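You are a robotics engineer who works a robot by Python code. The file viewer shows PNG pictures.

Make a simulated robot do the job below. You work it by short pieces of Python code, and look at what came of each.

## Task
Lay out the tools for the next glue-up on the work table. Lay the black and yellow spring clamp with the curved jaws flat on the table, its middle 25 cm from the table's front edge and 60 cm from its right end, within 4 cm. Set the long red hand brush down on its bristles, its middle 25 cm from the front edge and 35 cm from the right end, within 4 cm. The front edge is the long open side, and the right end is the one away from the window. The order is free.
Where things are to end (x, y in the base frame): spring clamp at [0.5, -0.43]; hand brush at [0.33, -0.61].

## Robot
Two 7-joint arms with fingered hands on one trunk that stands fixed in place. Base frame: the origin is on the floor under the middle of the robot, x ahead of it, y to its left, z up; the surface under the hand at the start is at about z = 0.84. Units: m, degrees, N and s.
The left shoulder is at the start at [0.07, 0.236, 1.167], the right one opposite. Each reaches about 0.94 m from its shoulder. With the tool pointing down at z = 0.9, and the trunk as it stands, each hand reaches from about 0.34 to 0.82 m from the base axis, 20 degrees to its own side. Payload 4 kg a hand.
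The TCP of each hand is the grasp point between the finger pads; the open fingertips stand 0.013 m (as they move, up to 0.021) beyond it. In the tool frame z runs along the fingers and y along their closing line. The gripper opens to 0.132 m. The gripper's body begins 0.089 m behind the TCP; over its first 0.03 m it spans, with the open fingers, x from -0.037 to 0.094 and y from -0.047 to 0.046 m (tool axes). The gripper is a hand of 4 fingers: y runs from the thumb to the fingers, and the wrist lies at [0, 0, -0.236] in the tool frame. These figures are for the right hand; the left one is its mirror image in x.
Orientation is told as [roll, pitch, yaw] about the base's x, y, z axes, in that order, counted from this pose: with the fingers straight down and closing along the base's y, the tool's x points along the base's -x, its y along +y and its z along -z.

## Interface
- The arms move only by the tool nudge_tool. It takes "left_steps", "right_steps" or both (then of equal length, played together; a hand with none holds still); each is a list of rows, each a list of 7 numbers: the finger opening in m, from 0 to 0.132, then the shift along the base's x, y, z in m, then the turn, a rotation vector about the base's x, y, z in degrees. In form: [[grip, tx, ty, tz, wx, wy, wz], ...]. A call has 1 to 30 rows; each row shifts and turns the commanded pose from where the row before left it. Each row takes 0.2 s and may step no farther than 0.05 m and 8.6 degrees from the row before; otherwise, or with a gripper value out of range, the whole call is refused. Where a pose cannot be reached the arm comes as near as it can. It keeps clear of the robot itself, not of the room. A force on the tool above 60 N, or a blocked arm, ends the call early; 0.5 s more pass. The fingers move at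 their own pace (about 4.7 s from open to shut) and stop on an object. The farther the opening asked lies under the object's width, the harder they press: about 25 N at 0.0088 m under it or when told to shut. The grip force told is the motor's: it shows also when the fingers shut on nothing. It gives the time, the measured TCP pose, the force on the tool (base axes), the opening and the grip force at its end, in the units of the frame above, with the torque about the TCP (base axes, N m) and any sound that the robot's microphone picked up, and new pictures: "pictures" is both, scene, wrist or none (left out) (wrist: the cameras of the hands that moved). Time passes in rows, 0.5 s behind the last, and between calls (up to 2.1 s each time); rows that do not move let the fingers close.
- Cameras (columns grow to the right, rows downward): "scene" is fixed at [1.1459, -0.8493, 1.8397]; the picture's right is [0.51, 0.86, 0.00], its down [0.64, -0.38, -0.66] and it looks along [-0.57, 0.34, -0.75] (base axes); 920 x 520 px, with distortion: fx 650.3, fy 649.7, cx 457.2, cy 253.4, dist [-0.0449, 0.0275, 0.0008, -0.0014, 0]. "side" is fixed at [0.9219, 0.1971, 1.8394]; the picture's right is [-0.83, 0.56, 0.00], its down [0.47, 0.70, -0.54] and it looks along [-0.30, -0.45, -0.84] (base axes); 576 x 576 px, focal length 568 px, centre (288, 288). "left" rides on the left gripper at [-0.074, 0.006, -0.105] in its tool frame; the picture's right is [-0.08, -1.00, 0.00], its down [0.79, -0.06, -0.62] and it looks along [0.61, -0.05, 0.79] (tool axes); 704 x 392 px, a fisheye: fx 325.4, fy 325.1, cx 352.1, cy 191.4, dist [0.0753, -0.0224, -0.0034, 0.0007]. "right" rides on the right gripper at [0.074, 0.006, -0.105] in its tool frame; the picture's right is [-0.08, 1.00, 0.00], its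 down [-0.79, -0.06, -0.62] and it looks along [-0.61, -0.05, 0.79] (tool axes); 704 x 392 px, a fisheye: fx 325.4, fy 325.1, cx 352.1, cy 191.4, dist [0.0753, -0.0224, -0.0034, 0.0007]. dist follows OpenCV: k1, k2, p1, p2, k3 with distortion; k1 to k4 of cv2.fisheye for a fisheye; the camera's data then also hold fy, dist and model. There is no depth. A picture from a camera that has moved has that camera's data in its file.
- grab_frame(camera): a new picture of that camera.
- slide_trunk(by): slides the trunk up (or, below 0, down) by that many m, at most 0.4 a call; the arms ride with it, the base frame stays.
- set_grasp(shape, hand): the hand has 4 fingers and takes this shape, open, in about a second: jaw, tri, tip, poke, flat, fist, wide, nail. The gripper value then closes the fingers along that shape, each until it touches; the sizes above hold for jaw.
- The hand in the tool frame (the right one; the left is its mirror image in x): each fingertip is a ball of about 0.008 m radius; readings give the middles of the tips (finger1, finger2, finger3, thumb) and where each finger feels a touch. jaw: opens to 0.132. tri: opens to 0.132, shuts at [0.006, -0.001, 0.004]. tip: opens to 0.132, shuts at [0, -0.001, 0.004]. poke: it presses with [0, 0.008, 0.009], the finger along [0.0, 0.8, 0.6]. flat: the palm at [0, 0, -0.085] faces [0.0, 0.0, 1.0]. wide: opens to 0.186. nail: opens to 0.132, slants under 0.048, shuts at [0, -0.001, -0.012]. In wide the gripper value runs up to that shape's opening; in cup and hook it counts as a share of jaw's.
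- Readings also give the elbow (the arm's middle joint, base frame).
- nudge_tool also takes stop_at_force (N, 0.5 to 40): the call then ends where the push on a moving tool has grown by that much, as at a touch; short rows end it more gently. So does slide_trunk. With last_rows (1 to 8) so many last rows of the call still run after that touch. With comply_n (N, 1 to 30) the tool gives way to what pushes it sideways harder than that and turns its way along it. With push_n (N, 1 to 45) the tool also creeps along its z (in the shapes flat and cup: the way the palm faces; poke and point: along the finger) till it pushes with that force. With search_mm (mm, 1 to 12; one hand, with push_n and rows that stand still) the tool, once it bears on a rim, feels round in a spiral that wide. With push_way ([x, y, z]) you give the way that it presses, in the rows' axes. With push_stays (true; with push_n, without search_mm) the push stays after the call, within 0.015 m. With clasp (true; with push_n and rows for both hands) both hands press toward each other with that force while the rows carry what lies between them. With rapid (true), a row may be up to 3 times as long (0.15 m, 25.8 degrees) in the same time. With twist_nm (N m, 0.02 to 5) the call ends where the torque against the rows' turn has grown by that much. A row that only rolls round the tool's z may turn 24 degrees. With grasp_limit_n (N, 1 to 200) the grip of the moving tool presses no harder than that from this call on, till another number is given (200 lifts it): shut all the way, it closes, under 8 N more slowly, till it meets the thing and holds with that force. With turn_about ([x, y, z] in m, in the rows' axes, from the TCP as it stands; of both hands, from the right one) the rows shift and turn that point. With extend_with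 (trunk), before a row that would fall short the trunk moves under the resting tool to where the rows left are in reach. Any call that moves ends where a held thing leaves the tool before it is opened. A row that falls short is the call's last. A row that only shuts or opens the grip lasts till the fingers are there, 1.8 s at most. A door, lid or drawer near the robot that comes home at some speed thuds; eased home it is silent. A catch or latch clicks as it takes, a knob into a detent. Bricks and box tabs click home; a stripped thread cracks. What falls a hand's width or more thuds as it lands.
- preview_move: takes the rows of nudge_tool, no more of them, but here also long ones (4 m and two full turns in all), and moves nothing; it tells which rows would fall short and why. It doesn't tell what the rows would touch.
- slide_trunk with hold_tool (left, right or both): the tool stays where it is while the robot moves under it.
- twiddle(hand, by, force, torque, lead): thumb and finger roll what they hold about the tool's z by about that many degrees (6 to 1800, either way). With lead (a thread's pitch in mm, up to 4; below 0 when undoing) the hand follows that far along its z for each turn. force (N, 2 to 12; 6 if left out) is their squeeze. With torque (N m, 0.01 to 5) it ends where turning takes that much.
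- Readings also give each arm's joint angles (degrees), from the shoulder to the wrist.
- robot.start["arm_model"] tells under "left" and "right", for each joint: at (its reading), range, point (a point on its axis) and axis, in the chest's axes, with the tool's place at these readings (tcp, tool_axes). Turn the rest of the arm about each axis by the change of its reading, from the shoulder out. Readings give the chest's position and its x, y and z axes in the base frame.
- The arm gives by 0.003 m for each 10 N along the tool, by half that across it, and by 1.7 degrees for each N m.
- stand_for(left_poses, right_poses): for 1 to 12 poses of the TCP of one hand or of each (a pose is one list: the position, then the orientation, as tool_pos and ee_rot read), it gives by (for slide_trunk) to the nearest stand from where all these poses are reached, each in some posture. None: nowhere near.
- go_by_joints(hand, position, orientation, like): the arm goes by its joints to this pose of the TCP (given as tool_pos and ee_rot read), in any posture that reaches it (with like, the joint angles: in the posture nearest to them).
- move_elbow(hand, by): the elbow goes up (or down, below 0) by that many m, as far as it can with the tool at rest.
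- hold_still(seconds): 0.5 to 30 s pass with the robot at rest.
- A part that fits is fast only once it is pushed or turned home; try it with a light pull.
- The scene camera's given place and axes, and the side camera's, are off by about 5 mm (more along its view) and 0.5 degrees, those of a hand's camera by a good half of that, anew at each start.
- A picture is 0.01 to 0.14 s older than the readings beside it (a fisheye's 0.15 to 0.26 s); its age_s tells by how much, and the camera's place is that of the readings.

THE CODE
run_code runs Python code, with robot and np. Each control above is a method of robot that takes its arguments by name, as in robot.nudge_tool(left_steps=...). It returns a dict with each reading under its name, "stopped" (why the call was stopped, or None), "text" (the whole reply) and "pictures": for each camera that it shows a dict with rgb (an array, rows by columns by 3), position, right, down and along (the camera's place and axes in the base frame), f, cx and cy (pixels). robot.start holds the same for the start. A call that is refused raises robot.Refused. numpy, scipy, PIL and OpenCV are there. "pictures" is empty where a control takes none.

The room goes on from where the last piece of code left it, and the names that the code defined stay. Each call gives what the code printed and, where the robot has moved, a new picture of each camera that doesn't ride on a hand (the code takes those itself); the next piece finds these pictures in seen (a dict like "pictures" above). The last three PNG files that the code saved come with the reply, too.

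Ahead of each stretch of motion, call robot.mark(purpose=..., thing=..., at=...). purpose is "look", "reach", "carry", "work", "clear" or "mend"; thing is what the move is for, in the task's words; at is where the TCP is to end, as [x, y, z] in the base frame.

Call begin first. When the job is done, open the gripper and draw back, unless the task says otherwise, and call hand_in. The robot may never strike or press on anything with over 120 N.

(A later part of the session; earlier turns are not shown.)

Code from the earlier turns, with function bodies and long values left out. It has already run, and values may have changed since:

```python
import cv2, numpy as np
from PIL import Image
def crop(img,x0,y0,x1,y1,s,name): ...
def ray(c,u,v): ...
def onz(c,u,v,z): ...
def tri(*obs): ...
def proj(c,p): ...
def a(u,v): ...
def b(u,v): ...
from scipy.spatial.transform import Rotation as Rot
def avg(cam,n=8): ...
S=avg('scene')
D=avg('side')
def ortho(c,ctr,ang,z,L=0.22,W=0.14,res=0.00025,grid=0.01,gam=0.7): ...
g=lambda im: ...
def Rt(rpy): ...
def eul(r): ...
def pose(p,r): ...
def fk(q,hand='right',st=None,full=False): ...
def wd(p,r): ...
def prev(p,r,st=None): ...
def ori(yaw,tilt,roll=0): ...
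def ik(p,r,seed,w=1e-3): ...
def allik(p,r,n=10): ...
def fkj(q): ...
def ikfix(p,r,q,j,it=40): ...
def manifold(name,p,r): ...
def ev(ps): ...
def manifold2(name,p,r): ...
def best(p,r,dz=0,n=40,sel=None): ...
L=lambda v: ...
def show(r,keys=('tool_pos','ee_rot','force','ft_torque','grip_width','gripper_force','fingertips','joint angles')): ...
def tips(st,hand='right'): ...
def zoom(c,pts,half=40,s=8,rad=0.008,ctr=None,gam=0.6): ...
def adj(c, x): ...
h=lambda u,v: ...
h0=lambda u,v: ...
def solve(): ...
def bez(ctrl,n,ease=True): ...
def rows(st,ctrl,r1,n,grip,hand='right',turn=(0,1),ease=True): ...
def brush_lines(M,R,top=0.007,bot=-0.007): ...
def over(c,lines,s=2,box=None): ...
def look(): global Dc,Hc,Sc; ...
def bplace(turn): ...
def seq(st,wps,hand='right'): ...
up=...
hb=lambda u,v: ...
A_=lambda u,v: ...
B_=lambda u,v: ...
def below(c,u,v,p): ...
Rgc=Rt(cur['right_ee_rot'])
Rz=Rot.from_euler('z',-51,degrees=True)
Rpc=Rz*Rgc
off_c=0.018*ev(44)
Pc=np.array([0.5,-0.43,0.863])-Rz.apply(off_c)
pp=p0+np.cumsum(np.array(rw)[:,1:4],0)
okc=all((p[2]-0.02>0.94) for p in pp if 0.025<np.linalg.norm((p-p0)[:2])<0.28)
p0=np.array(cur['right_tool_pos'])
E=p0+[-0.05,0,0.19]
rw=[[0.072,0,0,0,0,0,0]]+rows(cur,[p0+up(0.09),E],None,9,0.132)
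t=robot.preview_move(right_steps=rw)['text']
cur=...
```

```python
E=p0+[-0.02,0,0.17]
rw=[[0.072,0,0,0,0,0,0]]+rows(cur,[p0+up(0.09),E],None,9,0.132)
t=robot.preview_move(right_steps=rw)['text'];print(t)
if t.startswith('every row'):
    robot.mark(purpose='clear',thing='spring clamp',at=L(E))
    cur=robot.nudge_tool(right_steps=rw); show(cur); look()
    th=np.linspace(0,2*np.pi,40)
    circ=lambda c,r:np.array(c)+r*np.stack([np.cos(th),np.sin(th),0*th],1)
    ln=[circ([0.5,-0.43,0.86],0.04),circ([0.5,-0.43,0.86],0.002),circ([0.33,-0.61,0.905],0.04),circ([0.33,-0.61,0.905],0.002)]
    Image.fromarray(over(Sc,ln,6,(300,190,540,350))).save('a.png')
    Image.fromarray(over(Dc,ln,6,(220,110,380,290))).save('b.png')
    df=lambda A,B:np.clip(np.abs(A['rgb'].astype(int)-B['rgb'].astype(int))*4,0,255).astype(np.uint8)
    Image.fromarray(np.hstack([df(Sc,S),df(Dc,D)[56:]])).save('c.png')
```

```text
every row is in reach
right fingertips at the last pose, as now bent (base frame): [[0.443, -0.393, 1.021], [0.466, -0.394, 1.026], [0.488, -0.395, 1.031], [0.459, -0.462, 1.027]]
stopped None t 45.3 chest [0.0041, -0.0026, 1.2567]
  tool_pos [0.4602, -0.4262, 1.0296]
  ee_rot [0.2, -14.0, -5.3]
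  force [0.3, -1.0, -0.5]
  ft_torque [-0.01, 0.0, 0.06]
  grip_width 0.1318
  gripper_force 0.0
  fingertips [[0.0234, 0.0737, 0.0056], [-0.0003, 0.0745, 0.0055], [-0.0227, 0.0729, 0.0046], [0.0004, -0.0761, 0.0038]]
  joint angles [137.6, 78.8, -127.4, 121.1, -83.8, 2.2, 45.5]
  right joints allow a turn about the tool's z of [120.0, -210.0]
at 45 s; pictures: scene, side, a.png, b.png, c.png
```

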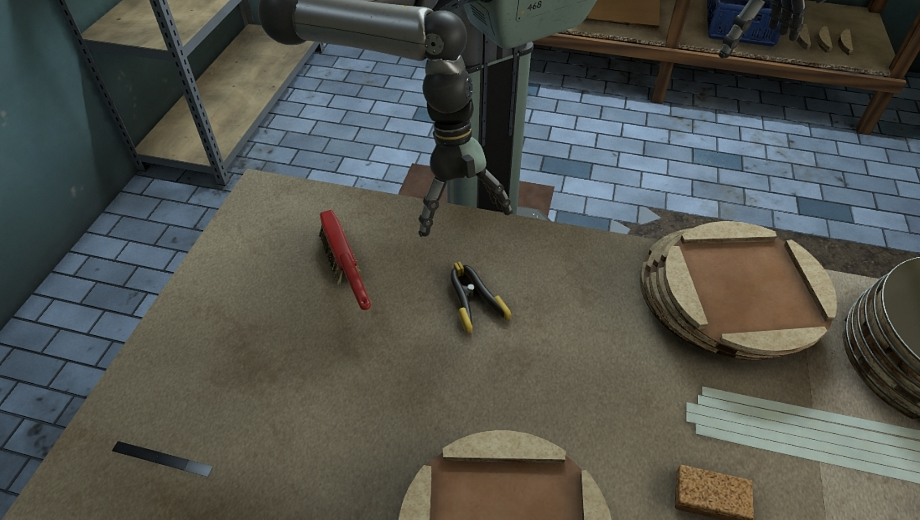

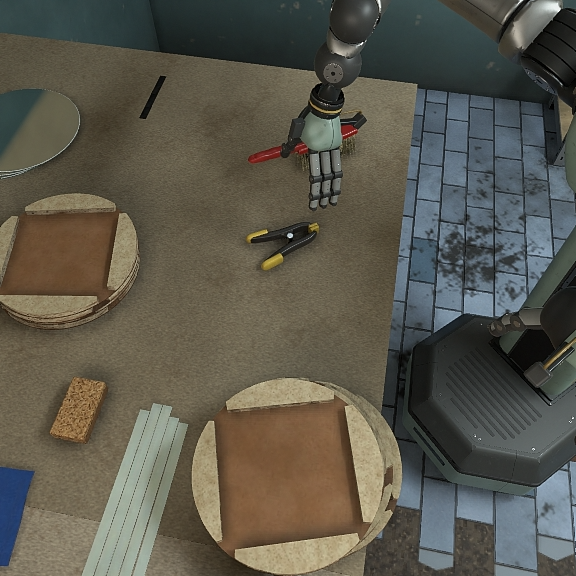

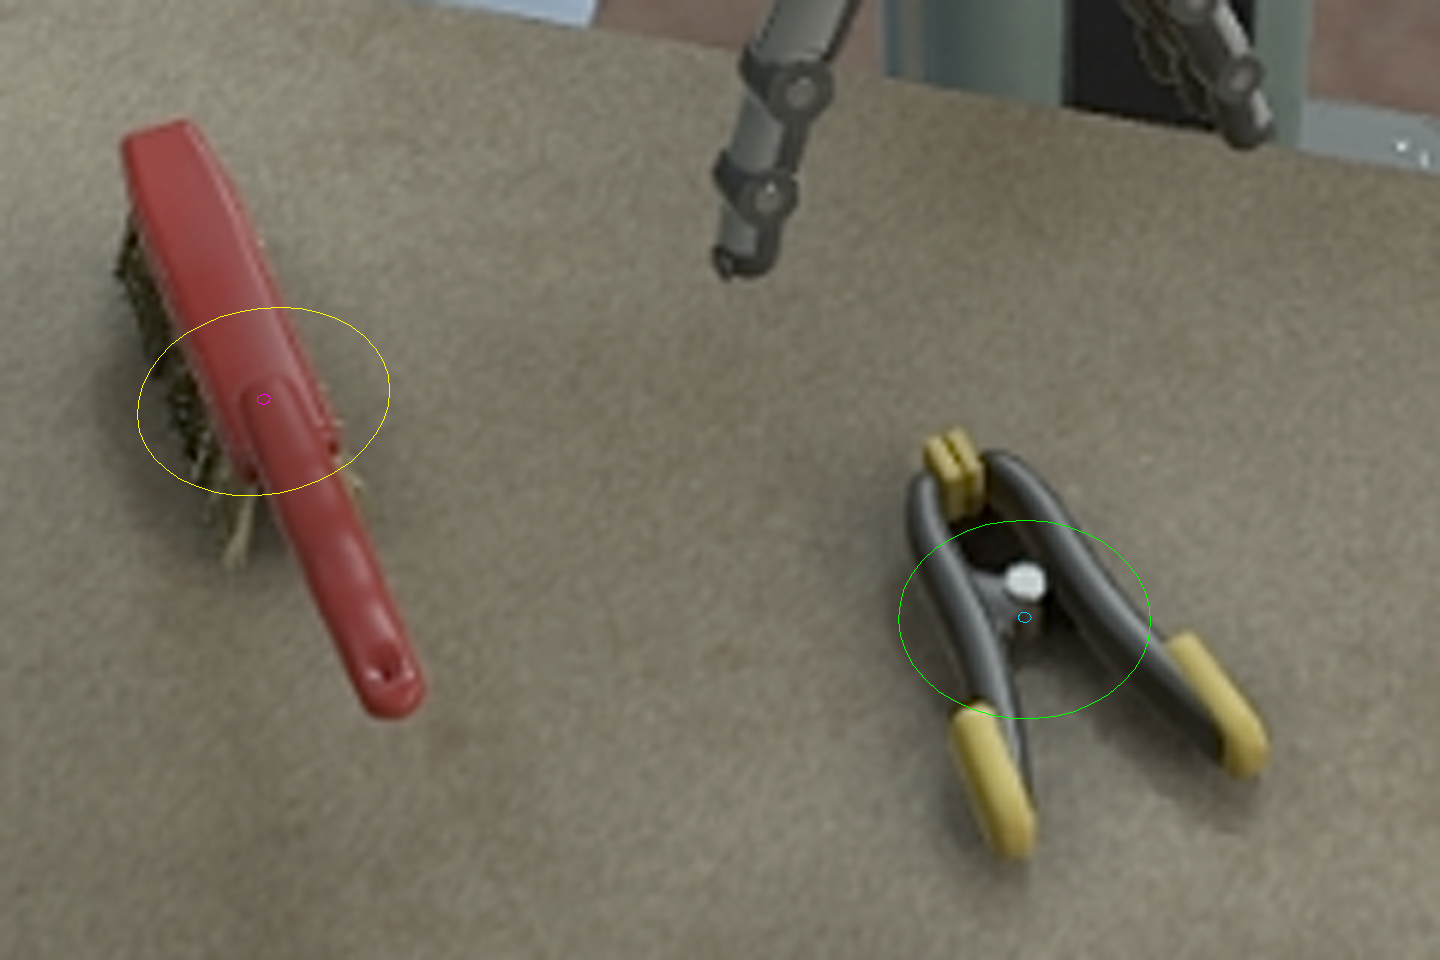

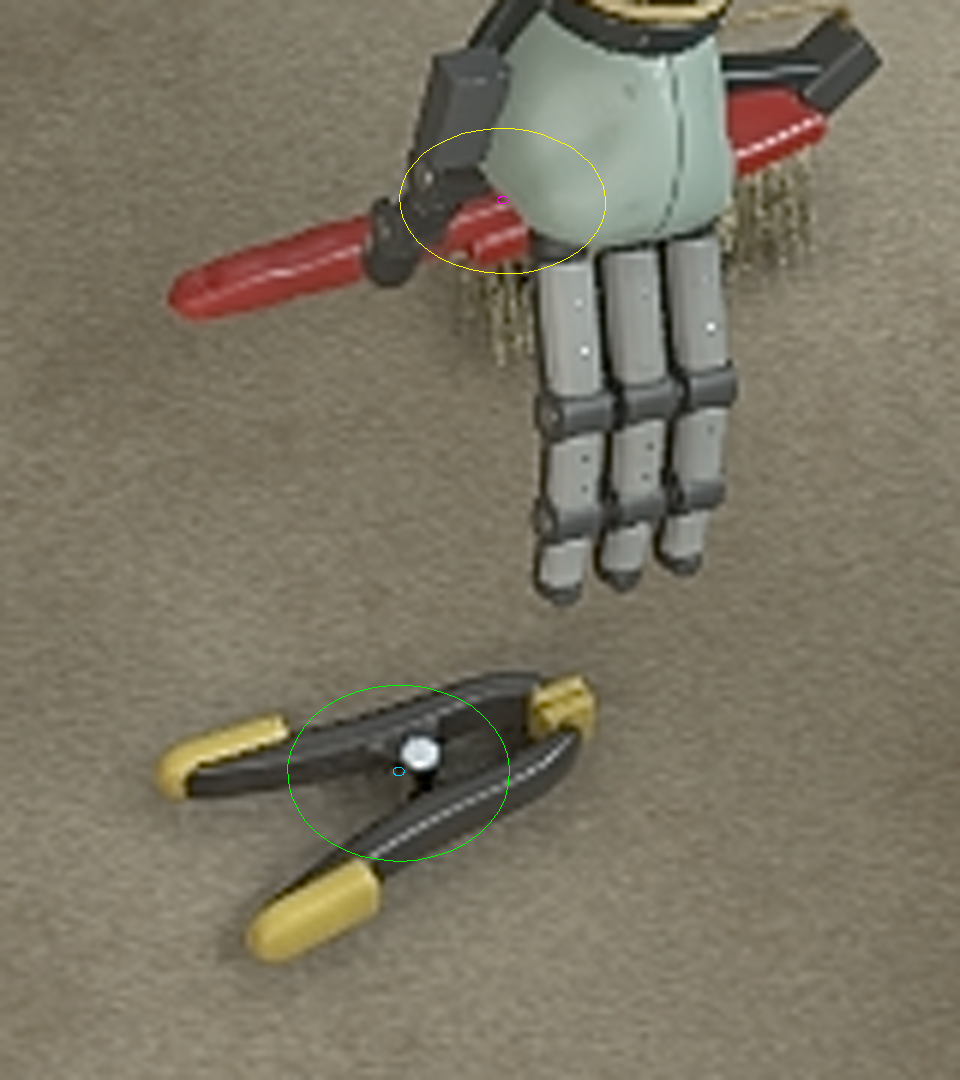

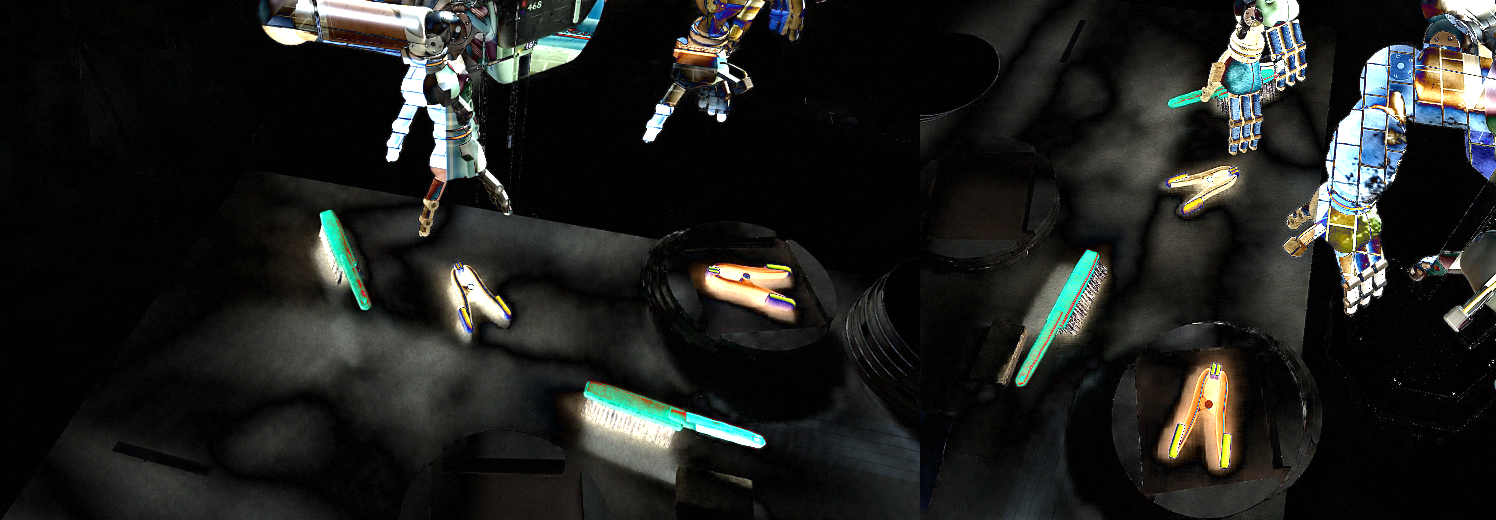

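```python
sa=lambda u,v:(Sc,300+(u+.5)/6-.5,190+(v+.5)/6-.5); sb=lambda u,v:(Dc,220+(u+.5)/6-.5,110+(v+.5)/6-.5)
bt=tri(sa(398,708),sb(172,298))[0]; bh=onz(*sa(155,128),0.899); mb=(bt+bh)/2
jt=tri(sa(942,436),sb(585,695))[0]; h1=tri(sa(1018,848),sb(160,778))[0]; h2=tri(sa(1252,765),sb(252,942))[0]; mc=(jt+(h1+h2)/2)/2
cn=onz(Sc,246,169,0.843); e1=onz(Sc,640,237,0.843)-cn; e1/=np.linalg.norm(e1); e2=np.array([e1[1],-e1[0],0])
for n,m in (('brush',mb),('clamp',mc)): print(n,m,'from right end %.3f, from front edge %.3f'%((m-cn)@e1,(m-cn)@e2))
print(bt,jt,h1,h2)
```

```text
brush [ 0.3307 -0.6088  0.9063] from right end 0.344, from front edge 0.249
clamp [ 0.5023 -0.4271  0.8618] from right end 0.594, from front edge 0.242
[ 0.4689 -0.6287  0.9135] [ 0.427  -0.4164  0.8672] [ 0.5722 -0.4772  0.8568] [ 0.583  -0.3986  0.8559]
at 45 s; pictures: none, as the robot has not moved
```

Request:
hand_in()

```text
Handed in.
```

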